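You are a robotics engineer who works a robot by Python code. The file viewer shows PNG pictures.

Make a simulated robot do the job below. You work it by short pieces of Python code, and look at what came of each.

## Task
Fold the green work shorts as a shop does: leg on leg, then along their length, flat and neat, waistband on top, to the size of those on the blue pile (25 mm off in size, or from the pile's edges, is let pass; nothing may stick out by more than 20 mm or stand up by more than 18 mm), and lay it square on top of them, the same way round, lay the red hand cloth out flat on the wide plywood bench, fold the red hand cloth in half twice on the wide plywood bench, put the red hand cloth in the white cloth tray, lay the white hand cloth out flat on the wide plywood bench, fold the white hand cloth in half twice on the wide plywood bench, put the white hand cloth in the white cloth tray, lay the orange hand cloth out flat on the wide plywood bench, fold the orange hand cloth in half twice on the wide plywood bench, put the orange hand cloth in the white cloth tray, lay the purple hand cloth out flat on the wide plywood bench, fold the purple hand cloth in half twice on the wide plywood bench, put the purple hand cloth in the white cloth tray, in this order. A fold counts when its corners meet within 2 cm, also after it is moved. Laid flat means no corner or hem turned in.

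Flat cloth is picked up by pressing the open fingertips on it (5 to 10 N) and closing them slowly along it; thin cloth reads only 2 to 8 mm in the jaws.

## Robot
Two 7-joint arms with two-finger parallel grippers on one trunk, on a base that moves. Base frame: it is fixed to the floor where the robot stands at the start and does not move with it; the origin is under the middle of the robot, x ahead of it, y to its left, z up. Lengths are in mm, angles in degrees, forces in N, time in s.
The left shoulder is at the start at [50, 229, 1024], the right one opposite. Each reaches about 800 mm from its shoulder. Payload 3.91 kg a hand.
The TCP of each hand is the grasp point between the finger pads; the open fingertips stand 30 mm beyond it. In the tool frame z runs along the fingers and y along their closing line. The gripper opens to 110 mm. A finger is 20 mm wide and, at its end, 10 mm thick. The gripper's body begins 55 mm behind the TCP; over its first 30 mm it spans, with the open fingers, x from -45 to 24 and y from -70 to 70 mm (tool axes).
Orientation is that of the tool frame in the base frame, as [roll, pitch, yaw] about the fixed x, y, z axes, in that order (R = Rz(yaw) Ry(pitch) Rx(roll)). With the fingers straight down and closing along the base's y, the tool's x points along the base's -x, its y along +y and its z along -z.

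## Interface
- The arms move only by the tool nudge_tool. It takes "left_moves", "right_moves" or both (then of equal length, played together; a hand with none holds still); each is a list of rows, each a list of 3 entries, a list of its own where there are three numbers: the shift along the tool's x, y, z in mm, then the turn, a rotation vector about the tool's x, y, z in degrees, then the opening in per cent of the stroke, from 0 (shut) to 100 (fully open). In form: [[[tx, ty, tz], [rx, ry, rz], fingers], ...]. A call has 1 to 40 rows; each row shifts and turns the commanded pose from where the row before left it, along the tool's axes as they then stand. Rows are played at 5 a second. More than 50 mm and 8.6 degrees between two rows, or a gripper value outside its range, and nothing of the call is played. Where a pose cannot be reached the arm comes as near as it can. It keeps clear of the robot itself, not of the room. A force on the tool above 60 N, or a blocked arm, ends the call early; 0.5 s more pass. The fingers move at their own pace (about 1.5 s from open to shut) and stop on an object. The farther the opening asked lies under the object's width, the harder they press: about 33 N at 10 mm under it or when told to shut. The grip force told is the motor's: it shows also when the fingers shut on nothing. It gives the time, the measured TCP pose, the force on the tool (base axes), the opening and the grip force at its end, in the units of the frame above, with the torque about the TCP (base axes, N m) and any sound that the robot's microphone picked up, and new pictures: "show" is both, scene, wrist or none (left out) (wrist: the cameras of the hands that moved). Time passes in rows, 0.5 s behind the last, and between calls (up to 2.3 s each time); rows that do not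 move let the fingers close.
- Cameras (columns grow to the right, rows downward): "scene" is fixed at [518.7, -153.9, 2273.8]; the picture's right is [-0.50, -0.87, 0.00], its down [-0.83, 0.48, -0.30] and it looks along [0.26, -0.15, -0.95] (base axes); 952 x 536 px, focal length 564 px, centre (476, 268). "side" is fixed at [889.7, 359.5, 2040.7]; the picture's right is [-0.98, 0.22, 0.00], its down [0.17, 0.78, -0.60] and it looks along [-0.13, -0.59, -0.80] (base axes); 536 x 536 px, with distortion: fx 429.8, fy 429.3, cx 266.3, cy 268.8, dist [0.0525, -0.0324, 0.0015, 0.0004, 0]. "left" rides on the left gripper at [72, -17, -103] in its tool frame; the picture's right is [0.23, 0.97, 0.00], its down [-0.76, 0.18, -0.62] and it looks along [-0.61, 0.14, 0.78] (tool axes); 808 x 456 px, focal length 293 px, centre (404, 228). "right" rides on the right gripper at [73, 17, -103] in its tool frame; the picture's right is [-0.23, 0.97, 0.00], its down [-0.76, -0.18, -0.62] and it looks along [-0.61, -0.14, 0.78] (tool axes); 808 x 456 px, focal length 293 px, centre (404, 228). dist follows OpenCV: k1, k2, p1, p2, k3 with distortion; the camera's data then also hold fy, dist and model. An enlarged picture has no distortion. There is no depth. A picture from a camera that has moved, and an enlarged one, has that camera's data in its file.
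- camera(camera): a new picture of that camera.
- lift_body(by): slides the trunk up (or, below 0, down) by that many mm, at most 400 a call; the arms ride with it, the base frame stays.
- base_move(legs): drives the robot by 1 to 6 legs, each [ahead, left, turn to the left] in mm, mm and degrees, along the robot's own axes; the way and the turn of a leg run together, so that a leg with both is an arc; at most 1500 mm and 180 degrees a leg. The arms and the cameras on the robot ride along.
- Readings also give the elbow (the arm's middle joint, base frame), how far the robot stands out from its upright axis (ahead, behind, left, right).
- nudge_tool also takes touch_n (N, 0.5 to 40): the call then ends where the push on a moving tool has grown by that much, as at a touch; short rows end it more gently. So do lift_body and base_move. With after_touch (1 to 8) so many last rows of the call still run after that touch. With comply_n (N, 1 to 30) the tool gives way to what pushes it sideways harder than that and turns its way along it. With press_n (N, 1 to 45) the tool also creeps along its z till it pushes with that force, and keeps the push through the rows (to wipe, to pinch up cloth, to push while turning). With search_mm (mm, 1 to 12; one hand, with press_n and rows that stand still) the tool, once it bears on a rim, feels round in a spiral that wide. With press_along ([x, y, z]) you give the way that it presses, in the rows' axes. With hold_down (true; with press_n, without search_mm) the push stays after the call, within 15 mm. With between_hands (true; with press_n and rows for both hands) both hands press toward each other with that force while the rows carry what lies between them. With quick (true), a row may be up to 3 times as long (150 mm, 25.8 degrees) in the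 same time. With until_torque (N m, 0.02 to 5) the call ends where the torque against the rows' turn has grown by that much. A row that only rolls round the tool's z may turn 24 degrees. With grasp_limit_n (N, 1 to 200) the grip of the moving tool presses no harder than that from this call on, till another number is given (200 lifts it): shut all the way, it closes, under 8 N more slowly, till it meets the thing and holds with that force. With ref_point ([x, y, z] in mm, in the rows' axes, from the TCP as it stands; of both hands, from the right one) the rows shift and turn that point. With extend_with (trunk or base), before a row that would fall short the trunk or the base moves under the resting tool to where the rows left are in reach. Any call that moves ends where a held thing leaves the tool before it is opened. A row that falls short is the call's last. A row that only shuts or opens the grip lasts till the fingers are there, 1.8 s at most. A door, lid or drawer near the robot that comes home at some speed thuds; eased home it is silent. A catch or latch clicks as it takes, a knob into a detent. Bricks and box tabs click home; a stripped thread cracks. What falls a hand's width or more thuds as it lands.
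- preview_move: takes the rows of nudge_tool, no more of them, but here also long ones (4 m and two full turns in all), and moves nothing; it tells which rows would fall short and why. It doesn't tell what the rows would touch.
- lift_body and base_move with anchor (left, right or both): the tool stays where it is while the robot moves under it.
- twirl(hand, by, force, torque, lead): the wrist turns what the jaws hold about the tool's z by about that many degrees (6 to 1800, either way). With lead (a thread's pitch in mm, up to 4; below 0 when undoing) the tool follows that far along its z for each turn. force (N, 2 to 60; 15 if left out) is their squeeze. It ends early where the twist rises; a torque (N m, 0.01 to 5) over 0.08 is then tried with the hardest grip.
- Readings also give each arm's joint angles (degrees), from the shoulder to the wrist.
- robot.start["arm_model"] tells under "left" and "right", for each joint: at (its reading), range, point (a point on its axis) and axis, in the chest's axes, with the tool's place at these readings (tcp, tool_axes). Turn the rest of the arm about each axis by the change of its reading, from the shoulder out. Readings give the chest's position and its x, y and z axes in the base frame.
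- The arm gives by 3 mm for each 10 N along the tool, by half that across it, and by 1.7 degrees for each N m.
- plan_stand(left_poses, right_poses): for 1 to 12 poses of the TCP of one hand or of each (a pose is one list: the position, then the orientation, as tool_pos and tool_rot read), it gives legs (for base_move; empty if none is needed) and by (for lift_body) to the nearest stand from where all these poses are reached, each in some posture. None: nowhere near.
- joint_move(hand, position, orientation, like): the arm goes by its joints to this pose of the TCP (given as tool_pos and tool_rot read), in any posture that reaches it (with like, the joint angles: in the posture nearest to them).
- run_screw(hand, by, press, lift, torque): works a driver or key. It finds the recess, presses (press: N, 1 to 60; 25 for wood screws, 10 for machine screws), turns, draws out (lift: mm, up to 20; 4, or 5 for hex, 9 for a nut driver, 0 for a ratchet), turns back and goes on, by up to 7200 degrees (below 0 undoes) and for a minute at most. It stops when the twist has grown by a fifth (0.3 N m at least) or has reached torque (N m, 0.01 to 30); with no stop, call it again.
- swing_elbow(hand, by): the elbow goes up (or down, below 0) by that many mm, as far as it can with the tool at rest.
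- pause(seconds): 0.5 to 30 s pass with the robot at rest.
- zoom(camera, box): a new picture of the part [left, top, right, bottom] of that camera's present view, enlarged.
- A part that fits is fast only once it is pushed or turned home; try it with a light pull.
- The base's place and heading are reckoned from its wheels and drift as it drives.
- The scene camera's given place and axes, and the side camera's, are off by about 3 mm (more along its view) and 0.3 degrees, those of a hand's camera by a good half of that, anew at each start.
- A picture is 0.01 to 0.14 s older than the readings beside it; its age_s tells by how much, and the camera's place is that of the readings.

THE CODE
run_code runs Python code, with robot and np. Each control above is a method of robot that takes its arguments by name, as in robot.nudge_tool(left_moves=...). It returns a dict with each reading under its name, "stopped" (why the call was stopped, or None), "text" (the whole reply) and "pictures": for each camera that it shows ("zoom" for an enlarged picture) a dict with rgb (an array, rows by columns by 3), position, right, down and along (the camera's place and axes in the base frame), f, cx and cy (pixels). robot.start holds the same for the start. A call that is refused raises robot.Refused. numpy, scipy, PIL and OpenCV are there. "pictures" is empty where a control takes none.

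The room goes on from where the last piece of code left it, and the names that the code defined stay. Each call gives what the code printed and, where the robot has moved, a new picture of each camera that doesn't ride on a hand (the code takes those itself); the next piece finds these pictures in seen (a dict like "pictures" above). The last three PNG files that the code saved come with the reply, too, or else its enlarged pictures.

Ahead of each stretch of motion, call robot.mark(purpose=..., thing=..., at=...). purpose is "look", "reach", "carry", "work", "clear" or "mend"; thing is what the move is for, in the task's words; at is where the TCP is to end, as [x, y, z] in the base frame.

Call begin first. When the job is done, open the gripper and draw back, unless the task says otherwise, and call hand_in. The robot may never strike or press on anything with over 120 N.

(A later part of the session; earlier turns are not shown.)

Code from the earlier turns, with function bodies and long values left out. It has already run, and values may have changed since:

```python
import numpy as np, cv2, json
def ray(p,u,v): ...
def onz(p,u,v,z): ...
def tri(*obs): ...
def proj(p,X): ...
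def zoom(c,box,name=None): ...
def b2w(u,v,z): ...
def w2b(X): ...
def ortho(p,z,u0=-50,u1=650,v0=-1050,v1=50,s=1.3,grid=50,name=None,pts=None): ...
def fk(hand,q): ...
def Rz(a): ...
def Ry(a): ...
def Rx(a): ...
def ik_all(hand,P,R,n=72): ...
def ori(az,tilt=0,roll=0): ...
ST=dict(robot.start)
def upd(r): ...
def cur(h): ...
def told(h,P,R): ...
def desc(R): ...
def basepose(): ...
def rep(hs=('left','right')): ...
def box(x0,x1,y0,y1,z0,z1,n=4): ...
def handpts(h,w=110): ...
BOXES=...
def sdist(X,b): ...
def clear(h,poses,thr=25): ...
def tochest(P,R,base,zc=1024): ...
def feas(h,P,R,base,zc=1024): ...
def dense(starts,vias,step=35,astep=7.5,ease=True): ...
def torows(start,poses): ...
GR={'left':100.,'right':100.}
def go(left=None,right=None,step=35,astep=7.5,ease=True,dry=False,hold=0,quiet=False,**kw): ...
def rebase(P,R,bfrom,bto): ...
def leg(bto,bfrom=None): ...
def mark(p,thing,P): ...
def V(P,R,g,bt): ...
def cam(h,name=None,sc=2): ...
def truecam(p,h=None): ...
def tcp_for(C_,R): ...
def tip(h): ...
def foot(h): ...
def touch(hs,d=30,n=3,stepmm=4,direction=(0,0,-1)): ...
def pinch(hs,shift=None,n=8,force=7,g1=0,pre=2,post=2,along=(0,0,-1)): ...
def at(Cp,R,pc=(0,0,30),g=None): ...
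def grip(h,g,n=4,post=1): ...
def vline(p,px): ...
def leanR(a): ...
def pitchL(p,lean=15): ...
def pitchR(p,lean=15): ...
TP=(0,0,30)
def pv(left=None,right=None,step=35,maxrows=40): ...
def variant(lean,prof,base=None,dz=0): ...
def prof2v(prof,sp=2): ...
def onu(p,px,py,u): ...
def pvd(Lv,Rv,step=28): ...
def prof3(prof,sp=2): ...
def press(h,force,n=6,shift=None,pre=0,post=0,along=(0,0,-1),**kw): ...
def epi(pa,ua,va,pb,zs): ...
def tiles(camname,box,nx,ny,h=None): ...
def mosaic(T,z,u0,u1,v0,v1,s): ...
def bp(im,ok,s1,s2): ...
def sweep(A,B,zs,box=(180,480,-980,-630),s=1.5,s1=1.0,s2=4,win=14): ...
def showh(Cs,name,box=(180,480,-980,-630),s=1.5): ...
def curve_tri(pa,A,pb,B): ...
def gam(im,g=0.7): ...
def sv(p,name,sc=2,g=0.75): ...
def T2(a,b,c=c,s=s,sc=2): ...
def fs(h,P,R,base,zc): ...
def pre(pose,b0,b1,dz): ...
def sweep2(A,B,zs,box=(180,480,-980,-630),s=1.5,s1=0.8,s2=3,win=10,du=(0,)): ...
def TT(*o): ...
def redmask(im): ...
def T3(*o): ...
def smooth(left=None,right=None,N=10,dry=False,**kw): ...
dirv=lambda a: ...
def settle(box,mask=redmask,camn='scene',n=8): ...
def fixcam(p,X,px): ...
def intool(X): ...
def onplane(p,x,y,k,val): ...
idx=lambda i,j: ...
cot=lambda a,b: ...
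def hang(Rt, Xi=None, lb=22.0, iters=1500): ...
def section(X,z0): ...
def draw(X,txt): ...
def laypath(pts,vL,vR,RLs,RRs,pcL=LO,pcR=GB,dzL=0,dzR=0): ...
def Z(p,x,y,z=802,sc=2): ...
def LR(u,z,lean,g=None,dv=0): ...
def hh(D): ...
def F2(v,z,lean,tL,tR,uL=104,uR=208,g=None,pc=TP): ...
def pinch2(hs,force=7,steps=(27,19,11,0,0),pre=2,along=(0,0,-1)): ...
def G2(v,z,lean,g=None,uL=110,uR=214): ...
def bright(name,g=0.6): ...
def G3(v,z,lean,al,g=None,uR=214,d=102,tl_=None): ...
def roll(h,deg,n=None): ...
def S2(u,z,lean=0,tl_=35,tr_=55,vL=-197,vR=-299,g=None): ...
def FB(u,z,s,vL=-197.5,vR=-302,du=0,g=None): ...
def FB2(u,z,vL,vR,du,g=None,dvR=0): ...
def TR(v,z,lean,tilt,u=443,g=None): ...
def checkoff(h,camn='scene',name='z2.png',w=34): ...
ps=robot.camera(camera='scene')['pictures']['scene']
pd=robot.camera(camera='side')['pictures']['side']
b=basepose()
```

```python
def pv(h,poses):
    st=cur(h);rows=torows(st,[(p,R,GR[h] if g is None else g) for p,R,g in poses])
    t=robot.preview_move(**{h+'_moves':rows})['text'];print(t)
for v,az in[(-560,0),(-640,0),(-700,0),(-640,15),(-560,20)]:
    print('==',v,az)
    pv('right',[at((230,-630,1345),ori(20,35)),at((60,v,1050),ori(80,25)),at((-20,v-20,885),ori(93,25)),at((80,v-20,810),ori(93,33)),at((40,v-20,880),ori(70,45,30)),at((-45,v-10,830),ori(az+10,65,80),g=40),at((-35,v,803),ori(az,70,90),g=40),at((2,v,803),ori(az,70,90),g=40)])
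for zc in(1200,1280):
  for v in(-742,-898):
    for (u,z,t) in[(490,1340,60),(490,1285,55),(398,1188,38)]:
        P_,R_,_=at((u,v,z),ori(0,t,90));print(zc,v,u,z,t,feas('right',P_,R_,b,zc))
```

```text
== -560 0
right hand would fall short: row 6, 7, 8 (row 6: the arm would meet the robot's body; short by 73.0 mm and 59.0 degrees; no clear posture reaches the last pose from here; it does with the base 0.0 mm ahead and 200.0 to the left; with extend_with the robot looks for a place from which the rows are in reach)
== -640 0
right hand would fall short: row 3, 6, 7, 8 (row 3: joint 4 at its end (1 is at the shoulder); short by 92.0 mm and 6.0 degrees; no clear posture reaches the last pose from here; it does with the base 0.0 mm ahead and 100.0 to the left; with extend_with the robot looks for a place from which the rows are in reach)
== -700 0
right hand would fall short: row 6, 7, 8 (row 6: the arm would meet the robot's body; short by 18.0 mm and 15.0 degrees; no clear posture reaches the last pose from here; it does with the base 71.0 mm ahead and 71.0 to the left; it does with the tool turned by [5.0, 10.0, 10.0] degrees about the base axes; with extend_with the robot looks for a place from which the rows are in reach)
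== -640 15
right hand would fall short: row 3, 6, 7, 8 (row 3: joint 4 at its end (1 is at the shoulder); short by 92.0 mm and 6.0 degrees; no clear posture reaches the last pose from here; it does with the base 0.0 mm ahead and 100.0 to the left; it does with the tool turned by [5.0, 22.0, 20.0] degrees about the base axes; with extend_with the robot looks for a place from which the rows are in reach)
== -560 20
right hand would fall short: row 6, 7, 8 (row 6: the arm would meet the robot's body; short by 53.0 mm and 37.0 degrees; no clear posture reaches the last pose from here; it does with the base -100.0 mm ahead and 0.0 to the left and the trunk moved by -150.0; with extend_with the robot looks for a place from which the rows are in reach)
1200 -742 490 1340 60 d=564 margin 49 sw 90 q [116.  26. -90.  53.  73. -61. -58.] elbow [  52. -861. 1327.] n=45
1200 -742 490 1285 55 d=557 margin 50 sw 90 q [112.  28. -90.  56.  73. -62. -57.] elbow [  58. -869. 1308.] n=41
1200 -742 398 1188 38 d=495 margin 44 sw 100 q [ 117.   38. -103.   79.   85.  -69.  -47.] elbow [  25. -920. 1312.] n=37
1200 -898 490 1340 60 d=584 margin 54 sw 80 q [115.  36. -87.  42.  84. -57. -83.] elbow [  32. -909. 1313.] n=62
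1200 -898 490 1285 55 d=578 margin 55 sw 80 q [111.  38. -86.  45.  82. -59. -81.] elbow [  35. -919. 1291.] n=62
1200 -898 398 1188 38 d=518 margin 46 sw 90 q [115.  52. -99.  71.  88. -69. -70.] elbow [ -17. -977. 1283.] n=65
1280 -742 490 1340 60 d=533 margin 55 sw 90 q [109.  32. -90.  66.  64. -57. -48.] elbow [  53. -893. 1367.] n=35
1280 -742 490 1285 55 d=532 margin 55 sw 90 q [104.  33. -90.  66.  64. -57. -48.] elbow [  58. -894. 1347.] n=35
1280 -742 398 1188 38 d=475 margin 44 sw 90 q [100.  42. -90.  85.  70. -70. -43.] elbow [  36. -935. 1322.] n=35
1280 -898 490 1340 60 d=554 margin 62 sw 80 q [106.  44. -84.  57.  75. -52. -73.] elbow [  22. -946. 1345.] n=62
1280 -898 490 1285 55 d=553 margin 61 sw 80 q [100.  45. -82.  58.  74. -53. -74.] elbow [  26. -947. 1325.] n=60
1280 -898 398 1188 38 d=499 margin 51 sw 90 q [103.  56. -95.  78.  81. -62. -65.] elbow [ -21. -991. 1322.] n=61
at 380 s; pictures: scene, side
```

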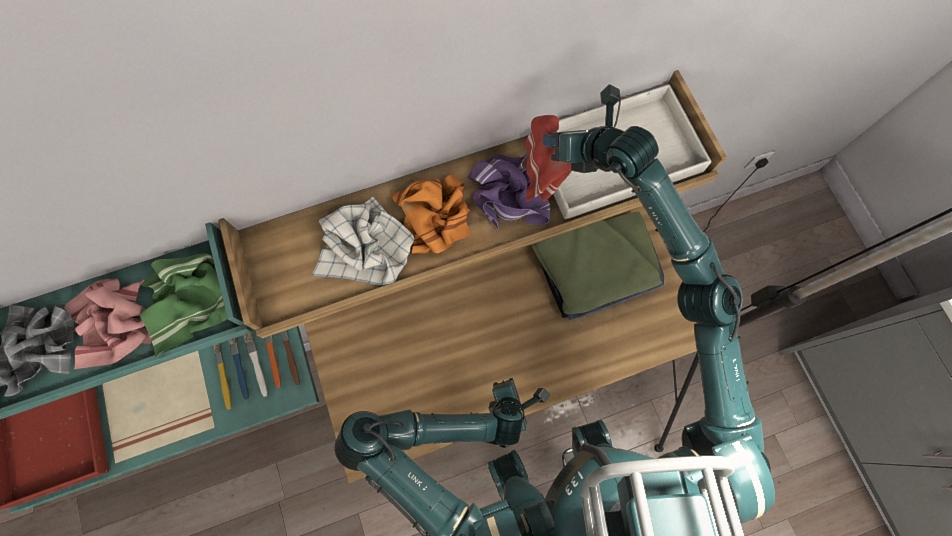

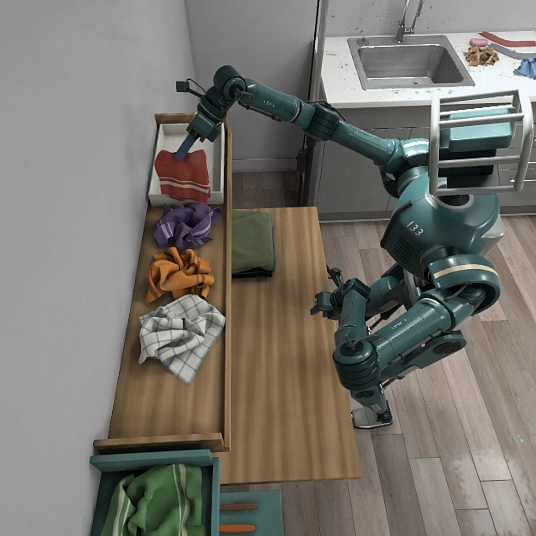

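```python
for v,az in[(-740,0),(-770,0),(-800,0),(-740,10)]:
    print('==',v,az)
    pv('right',[at((230,-680,1345),ori(20,35)),at((150,v,1200),ori(50,25)),at((80,v-10,1000),ori(80,25)),at((-20,v-15,890),ori(93,25)),at((80,v-15,810),ori(93,33)),at((40,v-15,880),ori(70,45,30)),at((-45,v-10,830),ori(az+10,65,80),g=40),at((-35,v,803),ori(az,70,90),g=40),at((2,v,803),ori(az,70,90),g=40)])
for zc in(1200,1280):
  for v in(-770,):
    for (u,z,t,ln) in[(80,1000,25,0),(-25,925,20,0),(-25,880,20,10),(80,808,33,0)]:
        P_,R_,_=at((u,v-15,z),Ry(ln)@ori(93,t));print(zc,v,u,z,t,ln,feas('right',P_,R_,b,zc))
    P_,R_,_=at((2,v,803),ori(0,70,90));print(zc,v,feas('right',P_,R_,b,zc))
```

```text
== -740 0
right hand would fall short: row 7 (row 7: joint 3, 7 at its end (1 is at the shoulder); short by 71.0 mm and 57.0 degrees; another posture of the arm reaches the last pose; with extend_with the robot looks for a place from which the rows are in reach)
== -770 0
every row is in reach
== -800 0
every row is in reach
== -740 10
every row is in reach
1200 -770 80 1000 25 0 d=319 margin 39 sw 90 q [ 89.  86. -89. 124. -69.  75. -56.] elbow [ -160. -1052.  1200.] n=24
1200 -770 -25 925 20 0 d=228 margin 46 sw 100 q [ 73. 100. -93. 144. -88.  63. -53.] elbow [ -238. -1054.  1209.] n=32
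1200 -770 -25 880 20 10 d=275 margin 39 sw 90 q [-26.  78.   3. 134. -91.  76. -52.] elbow [ -213. -1049.  1137.] n=28
1200 -770 80 808 33 0 d=392 margin 62 sw 100 q [ 33.  76. -66. 108. -77.  52. -78.] elbow [ -146. -1041.  1127.] n=34
1200 -770 d=322 margin 41 sw 170 q [-14.  64. -74. 124. -75. -74.  28.] elbow [ -236. -1015.  1049.] n=35
1280 -770 80 1000 25 0 d=329 margin 45 sw 90 q [ 33.  81. -46. 122.  99. -70. 121.] elbow [ -159. -1049.  1237.] n=27
1280 -770 -25 925 20 0 d=263 margin 54 sw 110 q [  41.   92.  -80.  136. -102.   49.  -51.] elbow [ -197. -1056.  1277.] n=31
1280 -770 -25 880 20 10 d=317 margin 53 sw 100 q [  6.  79. -44. 125. -98.  61. -55.] elbow [ -183. -1047.  1211.] n=28
1280 -770 80 808 33 0 d=439 margin 67 sw 100 q [ 27.  67. -66.  95. -79.  48. -86.] elbow [ -134. -1022.  1160.] n=34
1280 -770 d=402 margin 44 sw 160 q [-22.  52. -62. 105. -83. -64.  35.] elbow [-272. -978. 1085.] n=37
at 380 s; pictures: scene, side
```

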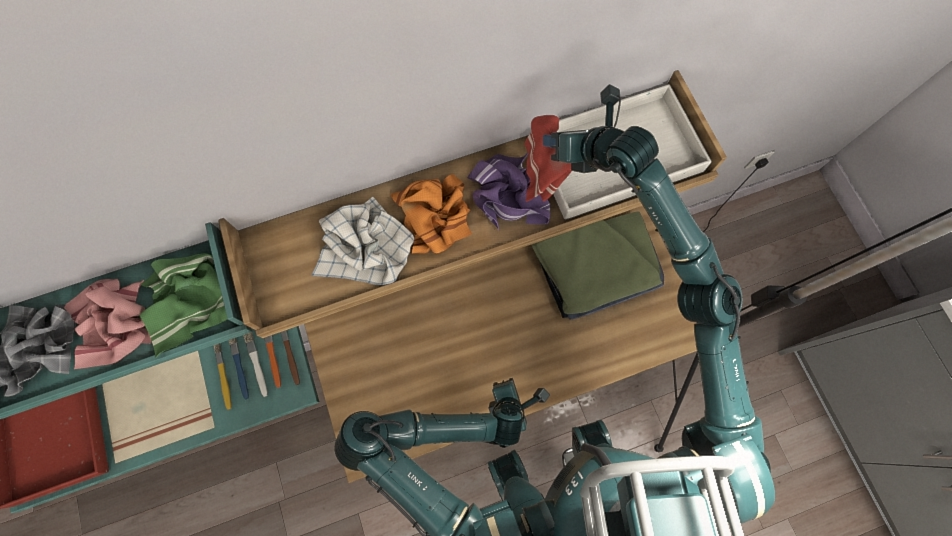

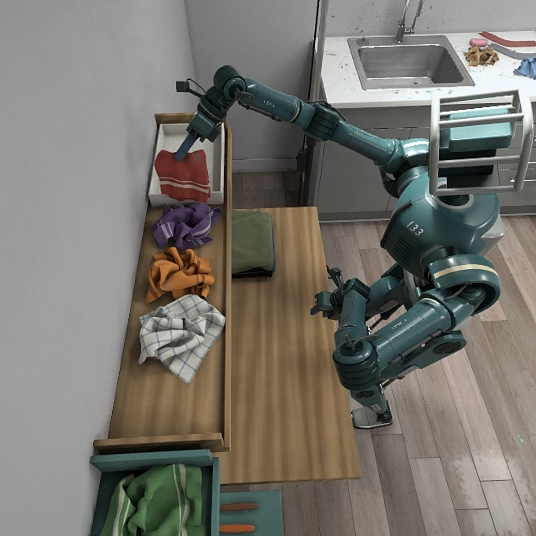

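```python
BOXES['pile']=([191,-965,800],[479,-640,865])
Rv=[at((340,-660,1352),Rx(8)@ori(8,33)),at((225,-700,1335),ori(30,26)),at((140,-750,1180),ori(62,20)),at((50,-780,990),ori(93,18))]
D=go(None,Rv,step=32,astep=6,dry=True)
```

```text
rows 22 {'right': {}}
every row is in reach
at 380 s; pictures: scene, side
```

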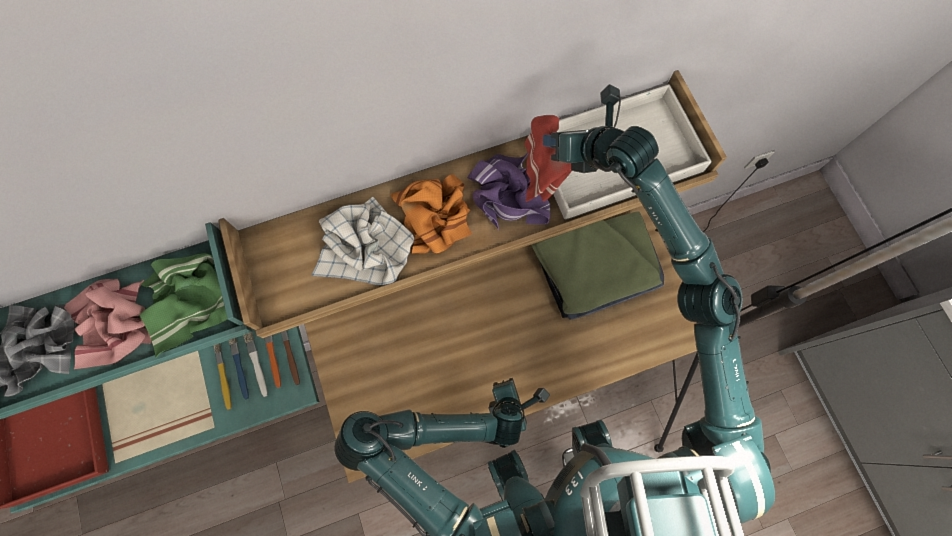

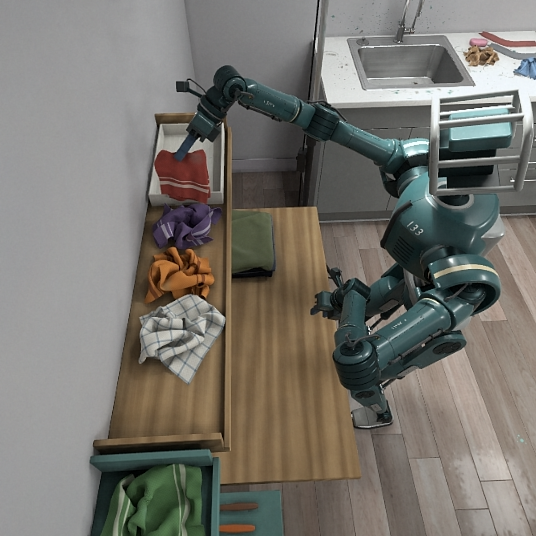

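```python
Rv=[at((340,-660,1352),Rx(8)@ori(8,33)),at((225,-700,1335),ori(30,26)),at((130,-750,1170),ori(62,20)),at((0,-785,945),Ry(5)@ori(93,18))]
mark('mend','red hand cloth',Rv[-1][0])
r=go(None,Rv,step=32,astep=6)
print(ST['right_gripper_width'],ST['right_joint angles'])
def zat(camn,X,w,name):
    px=proj(seen[camn],b2w(*X));asp=536/952 if camn=='scene' else 1
    return zoom(camn,[px[0]-w,px[1]-w*asp,px[0]+w,px[1]+w*asp],name)
z1=zat('side',(0,-785,890),32,'a.png');z2=zat('scene',(0,-785,890),65,'b.png');pr=cam('right','c.png')
```

```text
{"right joints allow a turn about the tool's z of": [210.0, -120.0]}
t 385.7 stopped None base [-257.7 -516.5    0.4] chest z 1200.4
  right [   3.3 -795.   972.5] [107.5  18.9  15.1] w 3.7 gf 32.6 F [-0.   0.1 -0.1] q [ 73.  90. -85. 139. -82.  73. -46.] elb [ -186. -1057.  1196.]
3.7 [73.1, 90.0, -85.1, 138.7, -82.3, 72.6, -46.5]
at 386 s; pictures: scene, side, a.png, b.png, c.png
```

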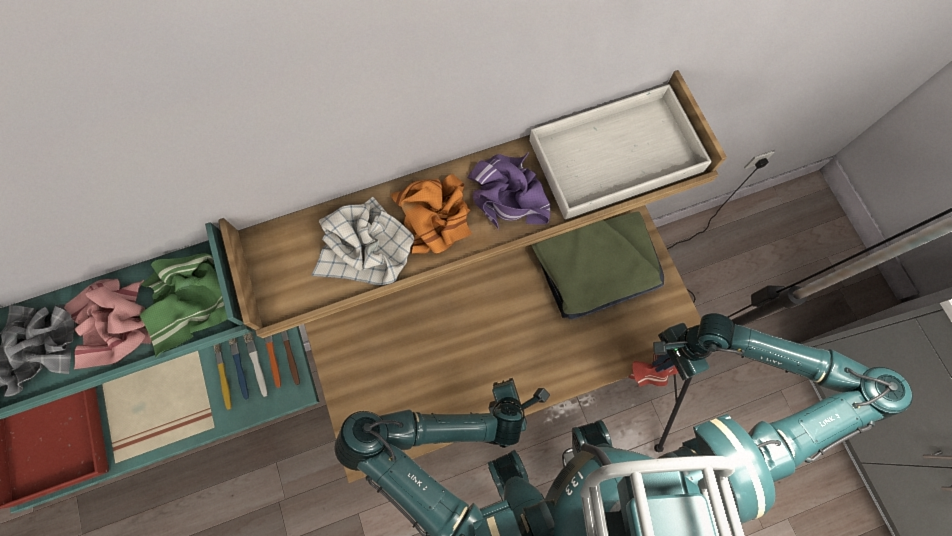

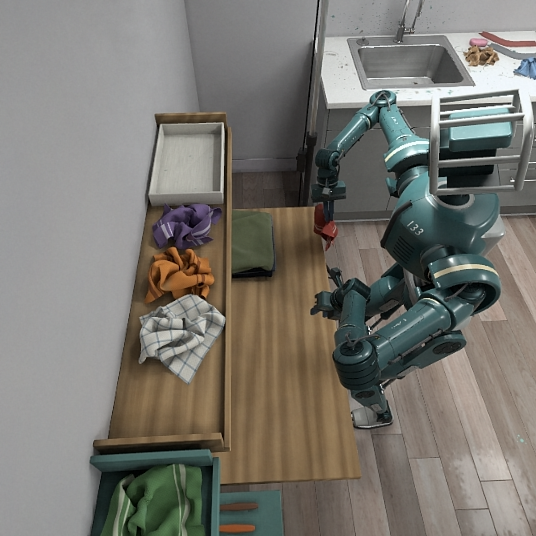

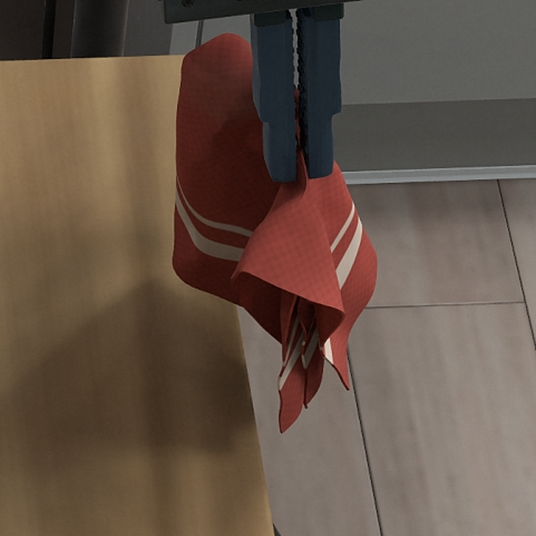

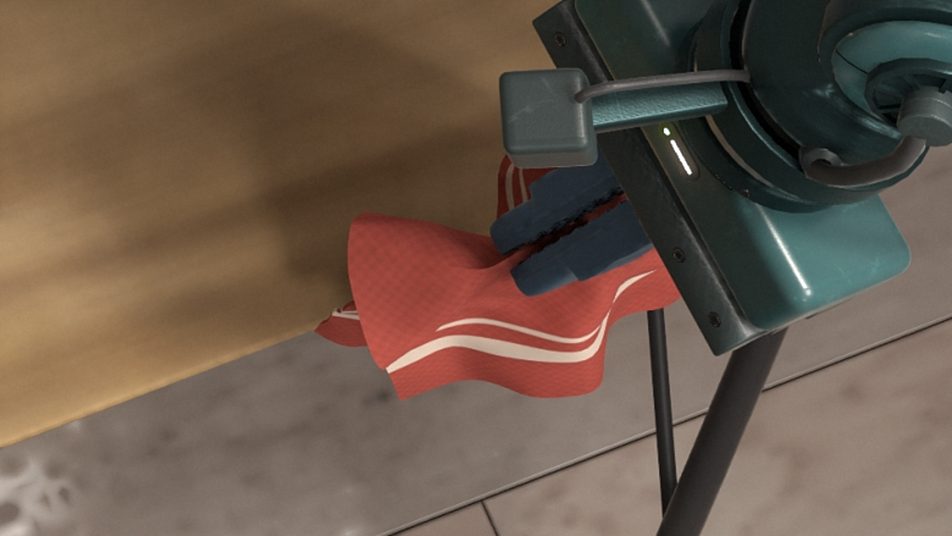

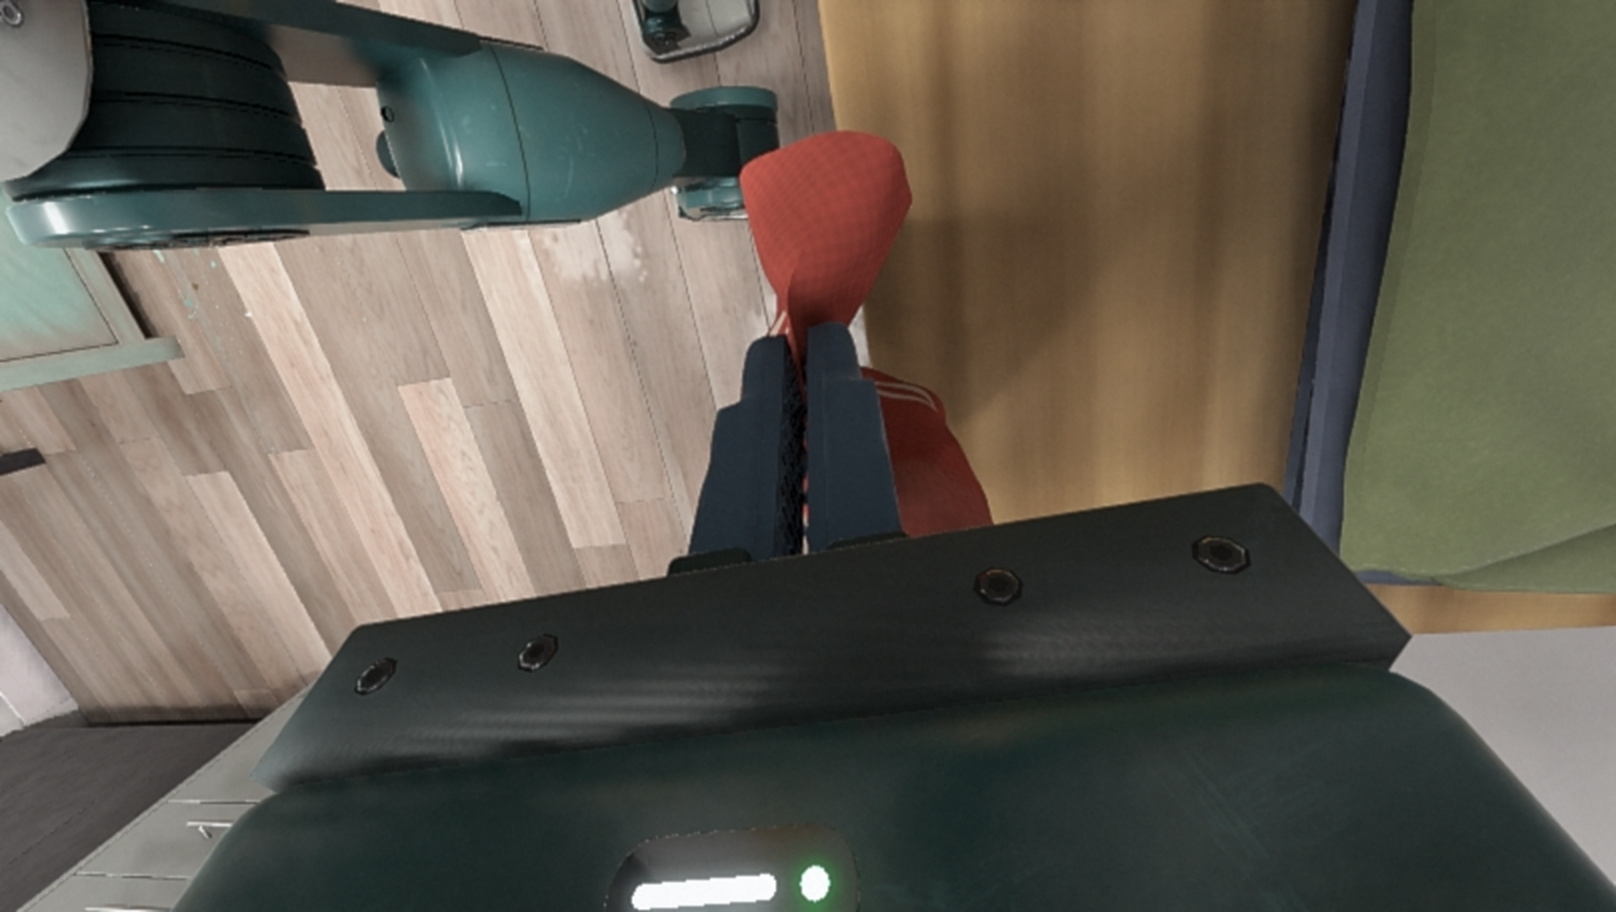

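```python
print('bottom outer',T3((z1,283,432,1),(z2,313,330,1)))
print('top outer',T3((z1,348,388,1),(z2,400,399,1)))
print('tip',tip('right'),T3((z1,282,181,1),(z2,492,240,1)))
z1b=zat('side',(-5,-740,860),14,'a.png');pl=cam('left','b.png');print(desc(cur('left')[1]))
```

```text
bottom outer (array([  -2.8, -739.2,  836.8]), [3.7, 3.7])
top outer (array([ -33.3, -755.4,  844.9]), [2.8, 2.8])
tip [   0.4 -785.8  944.1] (array([   4.6, -769.8,  960.6]), [0.7, 0.7])
[-34.1  25.8  58.6]
at 386 s; pictures: a.png, b.png
```

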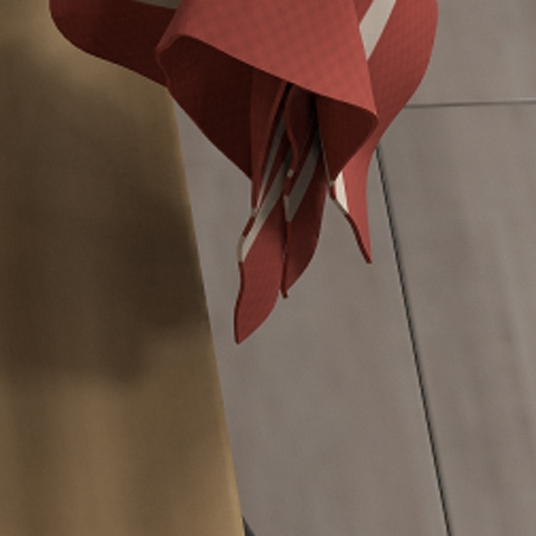

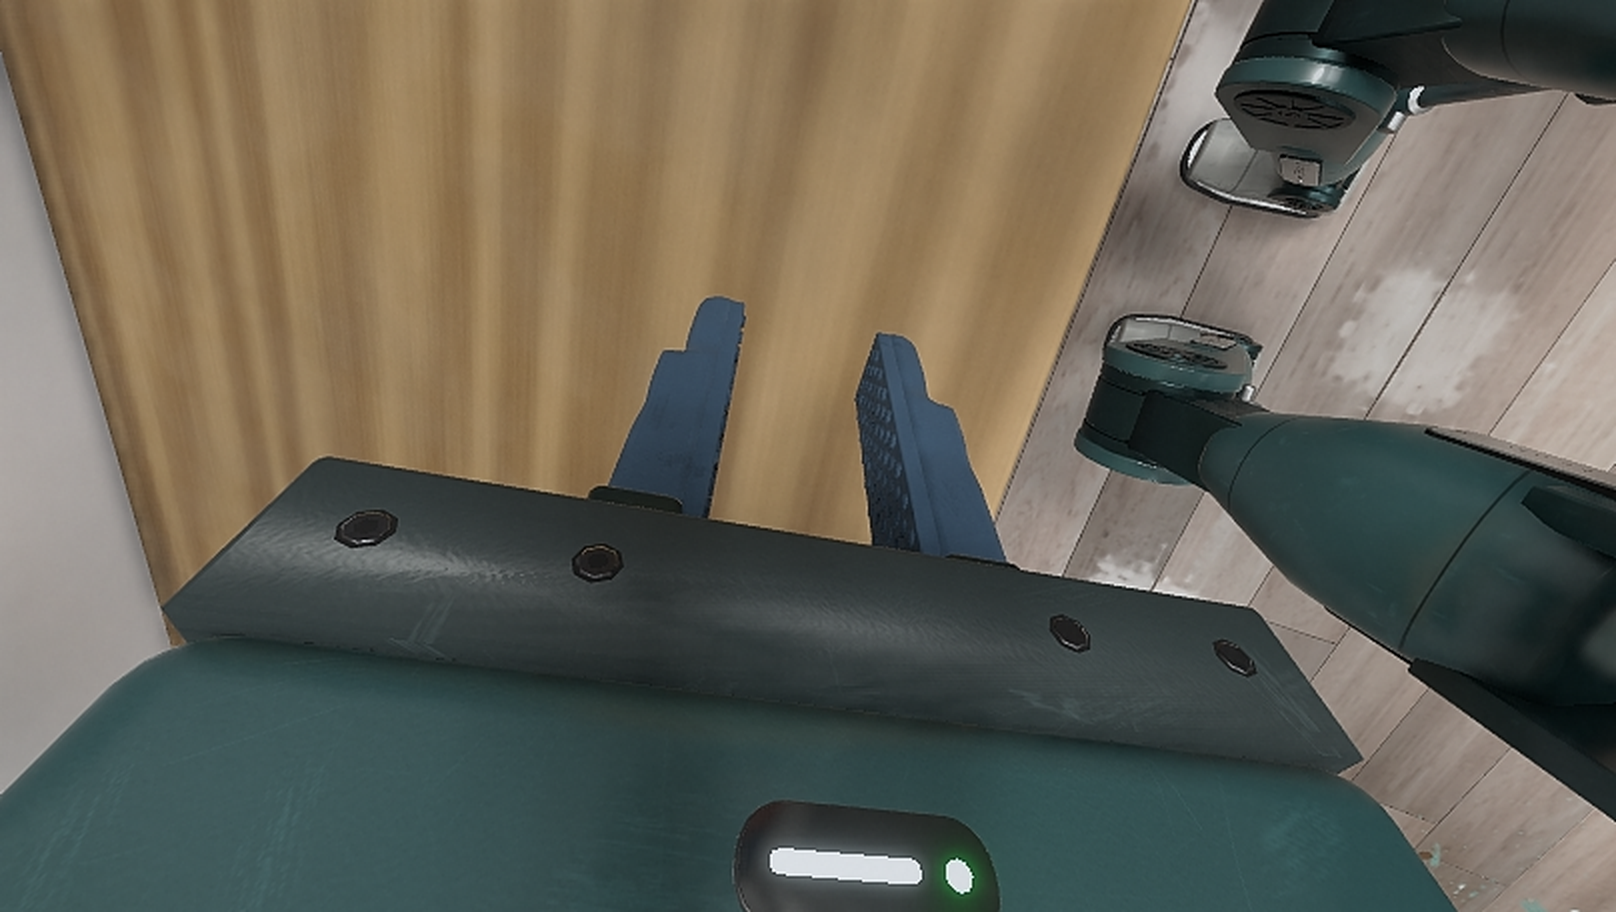

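```python
Rv=[at((-48,-785,912),Ry(10)@ori(93,22)),at((-52,-785,864),Ry(12)@ori(93,28)),at((0,-785,848),Ry(14)@ori(92,31)),at((45,-785,830),Ry(12)@ori(91,33)),at((80,-785,816),Ry(6)@ori(91,33))]
D=go(None,Rv,step=18,astep=6,dry=True)
```

```text
rows 16 {'right': {('fing', 'bench'): (10, 15)}}
every row is in reach
at 386 s; pictures: scene, side
```

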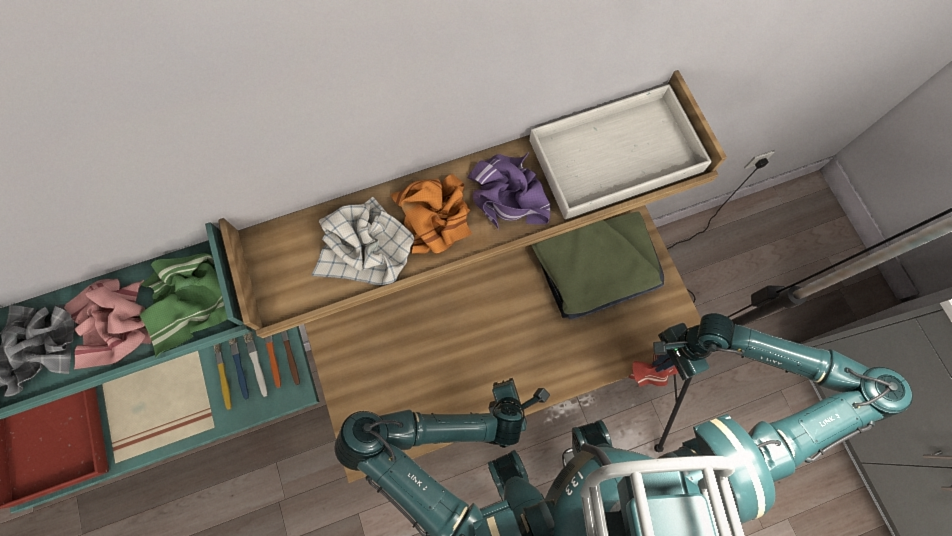

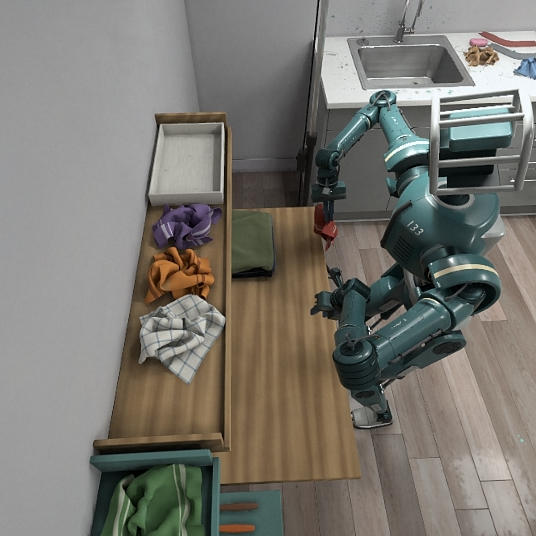

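```python
mark('mend','red hand cloth',Rv[-1][0])
r=go(None,Rv,step=18,astep=6)
z1=zat('side',(45,-785,805),32,'a.png');z2=zat('scene',(45,-785,805),60,'b.png');pr=cam('right','c.png')
```

```text
{"right joints allow a turn about the tool's z of": [250.0, -100.0]}
t 389.6 stopped None base [-257.7 -516.5    0.4] chest z 1200.2
  right [  82.8 -801.4  841. ] [99.9 33.8 10.9] w 3.7 gf 32.7 F [-0.1  0.1  0. ] q [ 63.  74. -97. 106. -69.  51. -74.] elb [ -115. -1040.  1151.]
at 390 s; pictures: scene, side, a.png, b.png, c.png
```

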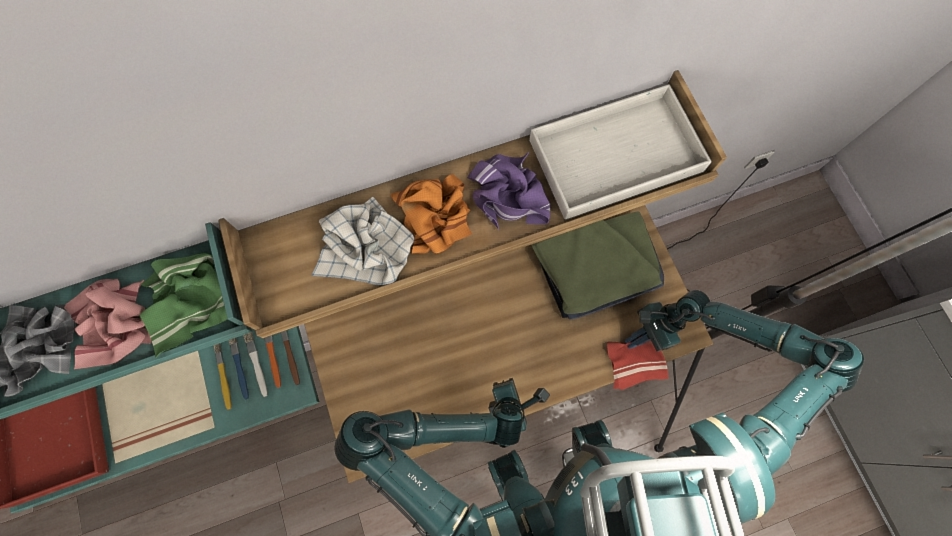

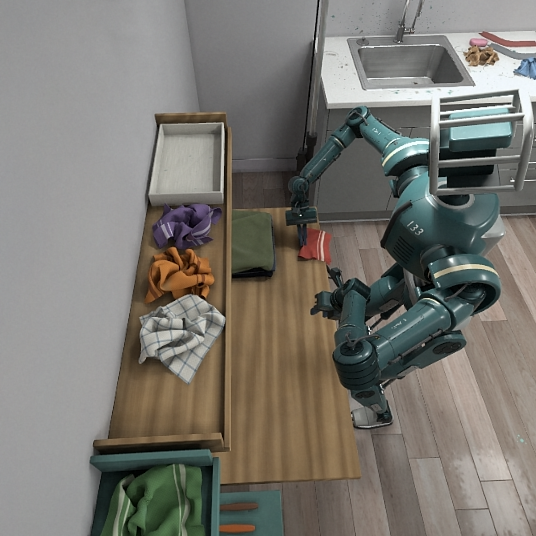

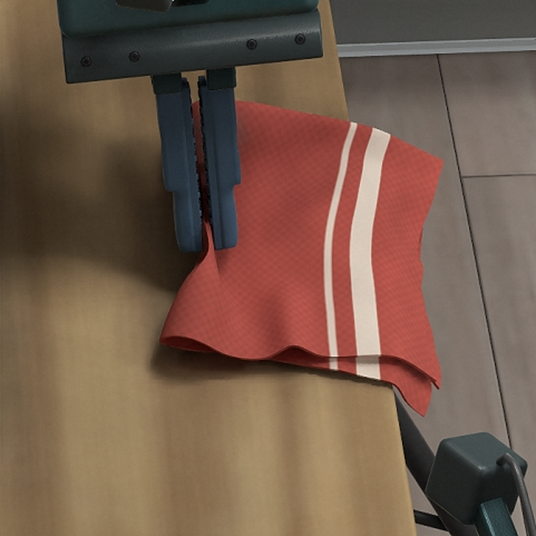

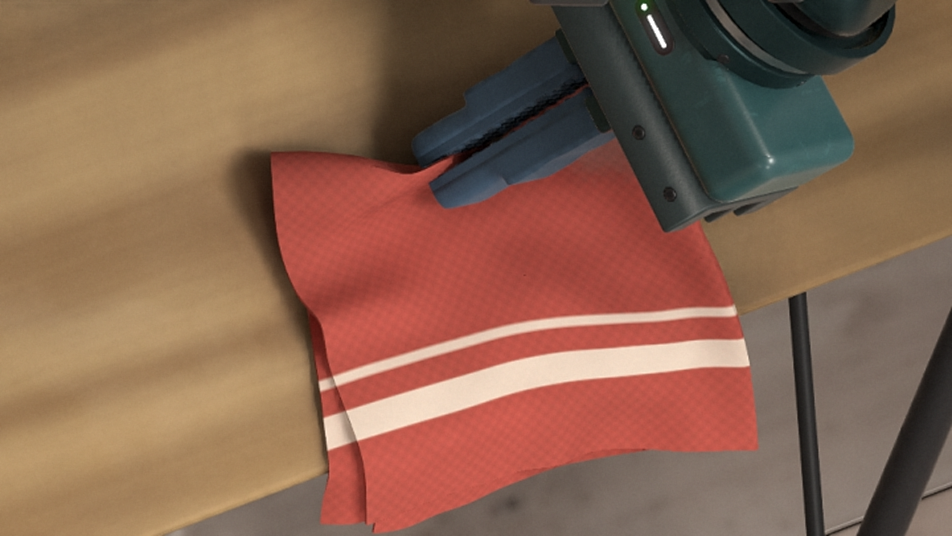

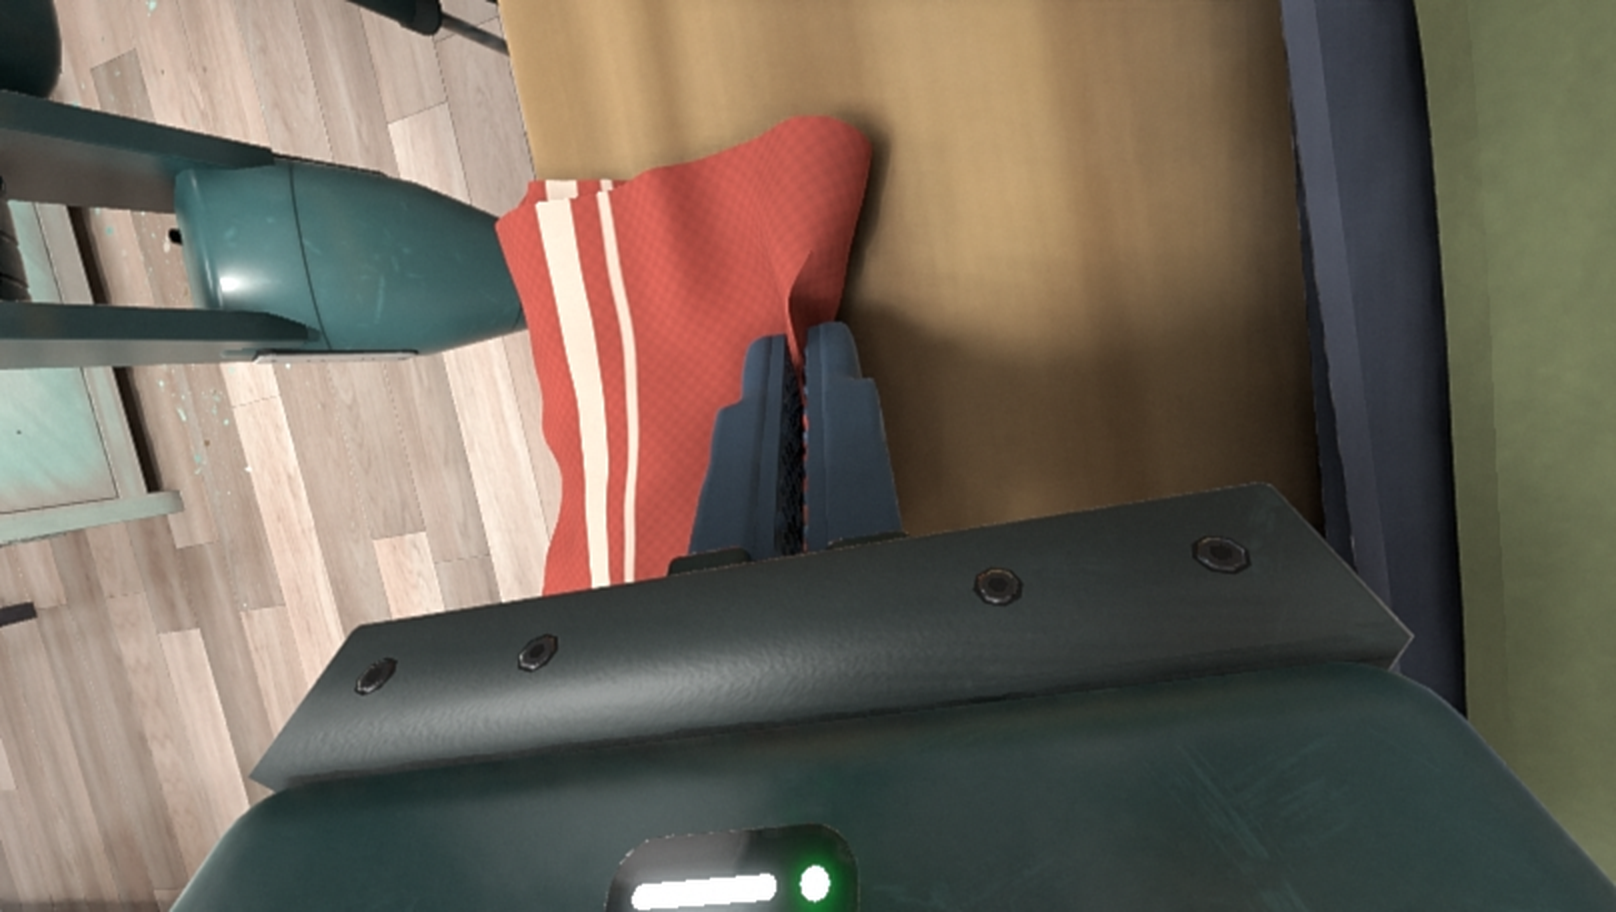

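```python
print('top left',T3((z1,440,389,1),(z2,375,532,1)))
print('bot left',T3((z1,424,416,1),(z2,322,523,1)))
print('right',T3((z1,444,160,1),(z2,758,449,1)))
print('mid',T3((z1,420,255,1),(z2,590,457,1)))
print('fold left',T3((z1,163,338,1),(z2,272,153,1)))
print('edge',Z(z2,165,535,800,1),Z(z2,950,232,800,1),Z(z2,325,473,800,1),Z(z1,348,120,800,1),Z(z1,415,535,800,1))
prt=truecam(pr,'right');print('edge from hand',Z(prt,500,2,800),Z(prt,533,178,800))
print(tip('right'))
```

```text
top left (array([ -22.7, -720.2,  796.2]), [1.6, 1.6])
bot left (array([ -13.9, -705.3,  796.4]), [1.3, 1.3])
right (array([ -41. , -845.3,  805.7]), [1.4, 1.4])
mid (array([ -24.4, -795.7,  797.6]), [1.2, 1.2])
fold left (array([  99.9, -731.3,  825.2]), [1.4, 1.4])
edge [   1.2 -655.7  800. ] [   2.4 -938.5  800. ] [   1.5 -712.4  800. ] [  -2.6 -876.4  800. ] [  -1.8 -638.6  800. ]
edge from hand [   1.2 -661.1  800. ] [  -0.  -712.7  800. ]
[  79.9 -785.   816.1]
at 390 s; pictures: none, as the robot has not moved
```

```python
R0=cur('right')[1]
Rv1=[at((81,-785,810),R0,TP,0),at((81,-785,812),R0,TP,13),at((82,-790,838),R0,TP,18)]
Rv2=[at((45,-790,880),ori(68,45,35),TP,26),at((-30,-785,875),ori(32,62,68),TP,34),at((-62,-778,835),ori(12,76,86),TP,38),at((-58,-772,800),ori(6,82,90),TP,38)]
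D=go(None,Rv1+Rv2,step=[6,1.2,14,35,35,30,25],astep=7.5,dry=True)
print([ (np.round(p+R@[0,0,30]).tolist(),round(g)) for p,R,g in D['right']])
```

```text
rows 28 {'right': {('fing', 'bench'): (3, 1)}}
every row is in reach
[([80.0, -785.0, 813.0], 0), ([81.0, -785.0, 810.0], 2), ([81.0, -785.0, 811.0], 9), ([81.0, -786.0, 817.0], 14), ([82.0, -789.0, 834.0], 17), ([82.0, -790.0, 844.0], 19), ([80.0, -790.0, 852.0], 20), ([76.0, -790.0, 860.0], 21), ([70.0, -789.0, 867.0], 22), ([63.0, -790.0, 873.0], 23), ([56.0, -790.0, 877.0], 24), ([49.0, -790.0, 879.0], 25), ([42.0, -790.0, 880.0], 26), ([35.0, -789.0, 881.0], 27), ([26.0, -789.0, 881.0], 28), ([17.0, -788.0, 881.0], 29), ([8.0, -787.0, 881.0], 30), ([-2.0, -786.0, 880.0], 31), ([-12.0, -786.0, 879.0], 32), ([-21.0, -785.0, 877.0], 33), ([-29.0, -785.0, 875.0], 34), ([-38.0, -784.0, 872.0], 35), ([-47.0, -783.0, 866.0], 36), ([-56.0, -781.0, 856.0], 37), ([-61.0, -779.0, 844.0], 37), ([-62.0, -777.0, 830.0], 38), ([-59.0, -773.0, 809.0], 38), ([-58.0, -772.0, 800.0], 38)]
at 390 s; pictures: scene, side
```

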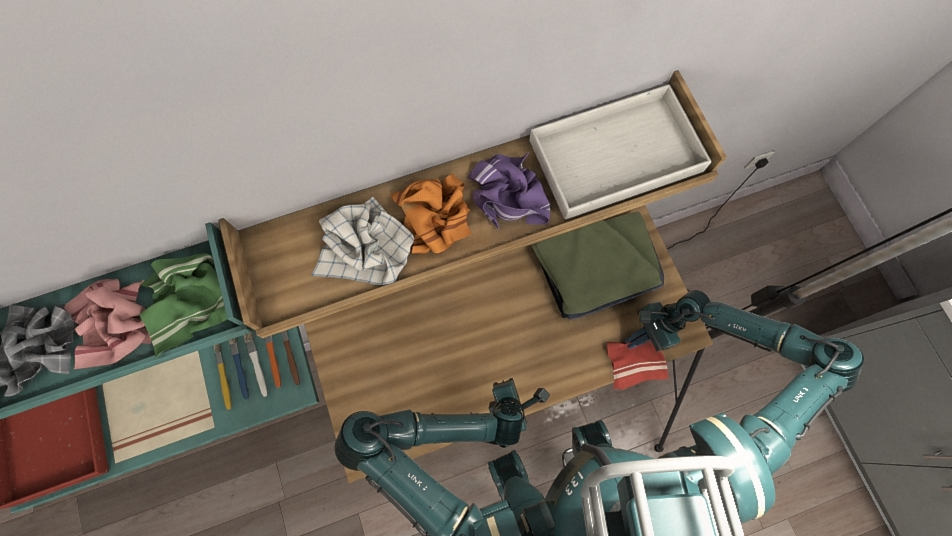

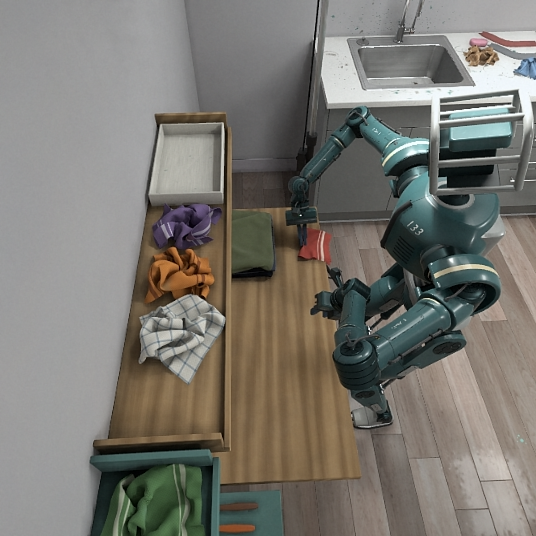

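```python
mark('clear','red hand cloth',Rv1[-1][0])
r=go(None,[Rv1[0],Rv1[1],at((82,-792,850),R0,TP,18)],step=[5,0.7,16],astep=7.5)
z1=zat('side',(45,-785,805),32,'a.png');z2=zat('scene',(45,-785,805),60,'b.png');pr=cam('right','c.png')
```

```text
{"right joints allow a turn about the tool's z of": [240.0, -100.0]}
t 396.7 stopped None base [-257.7 -516.5    0.4] chest z 1200.2
  right [  85.  -808.4  875.6] [99.8 33.8 10.7] w 19.9 gf 0.1 F [-0.1 -0.3 -0.1] q [ 65.  78. -94. 110. -68.  55. -72.] elb [ -128. -1045.  1163.]
at 397 s; pictures: scene, side, a.png, b.png, c.png
```

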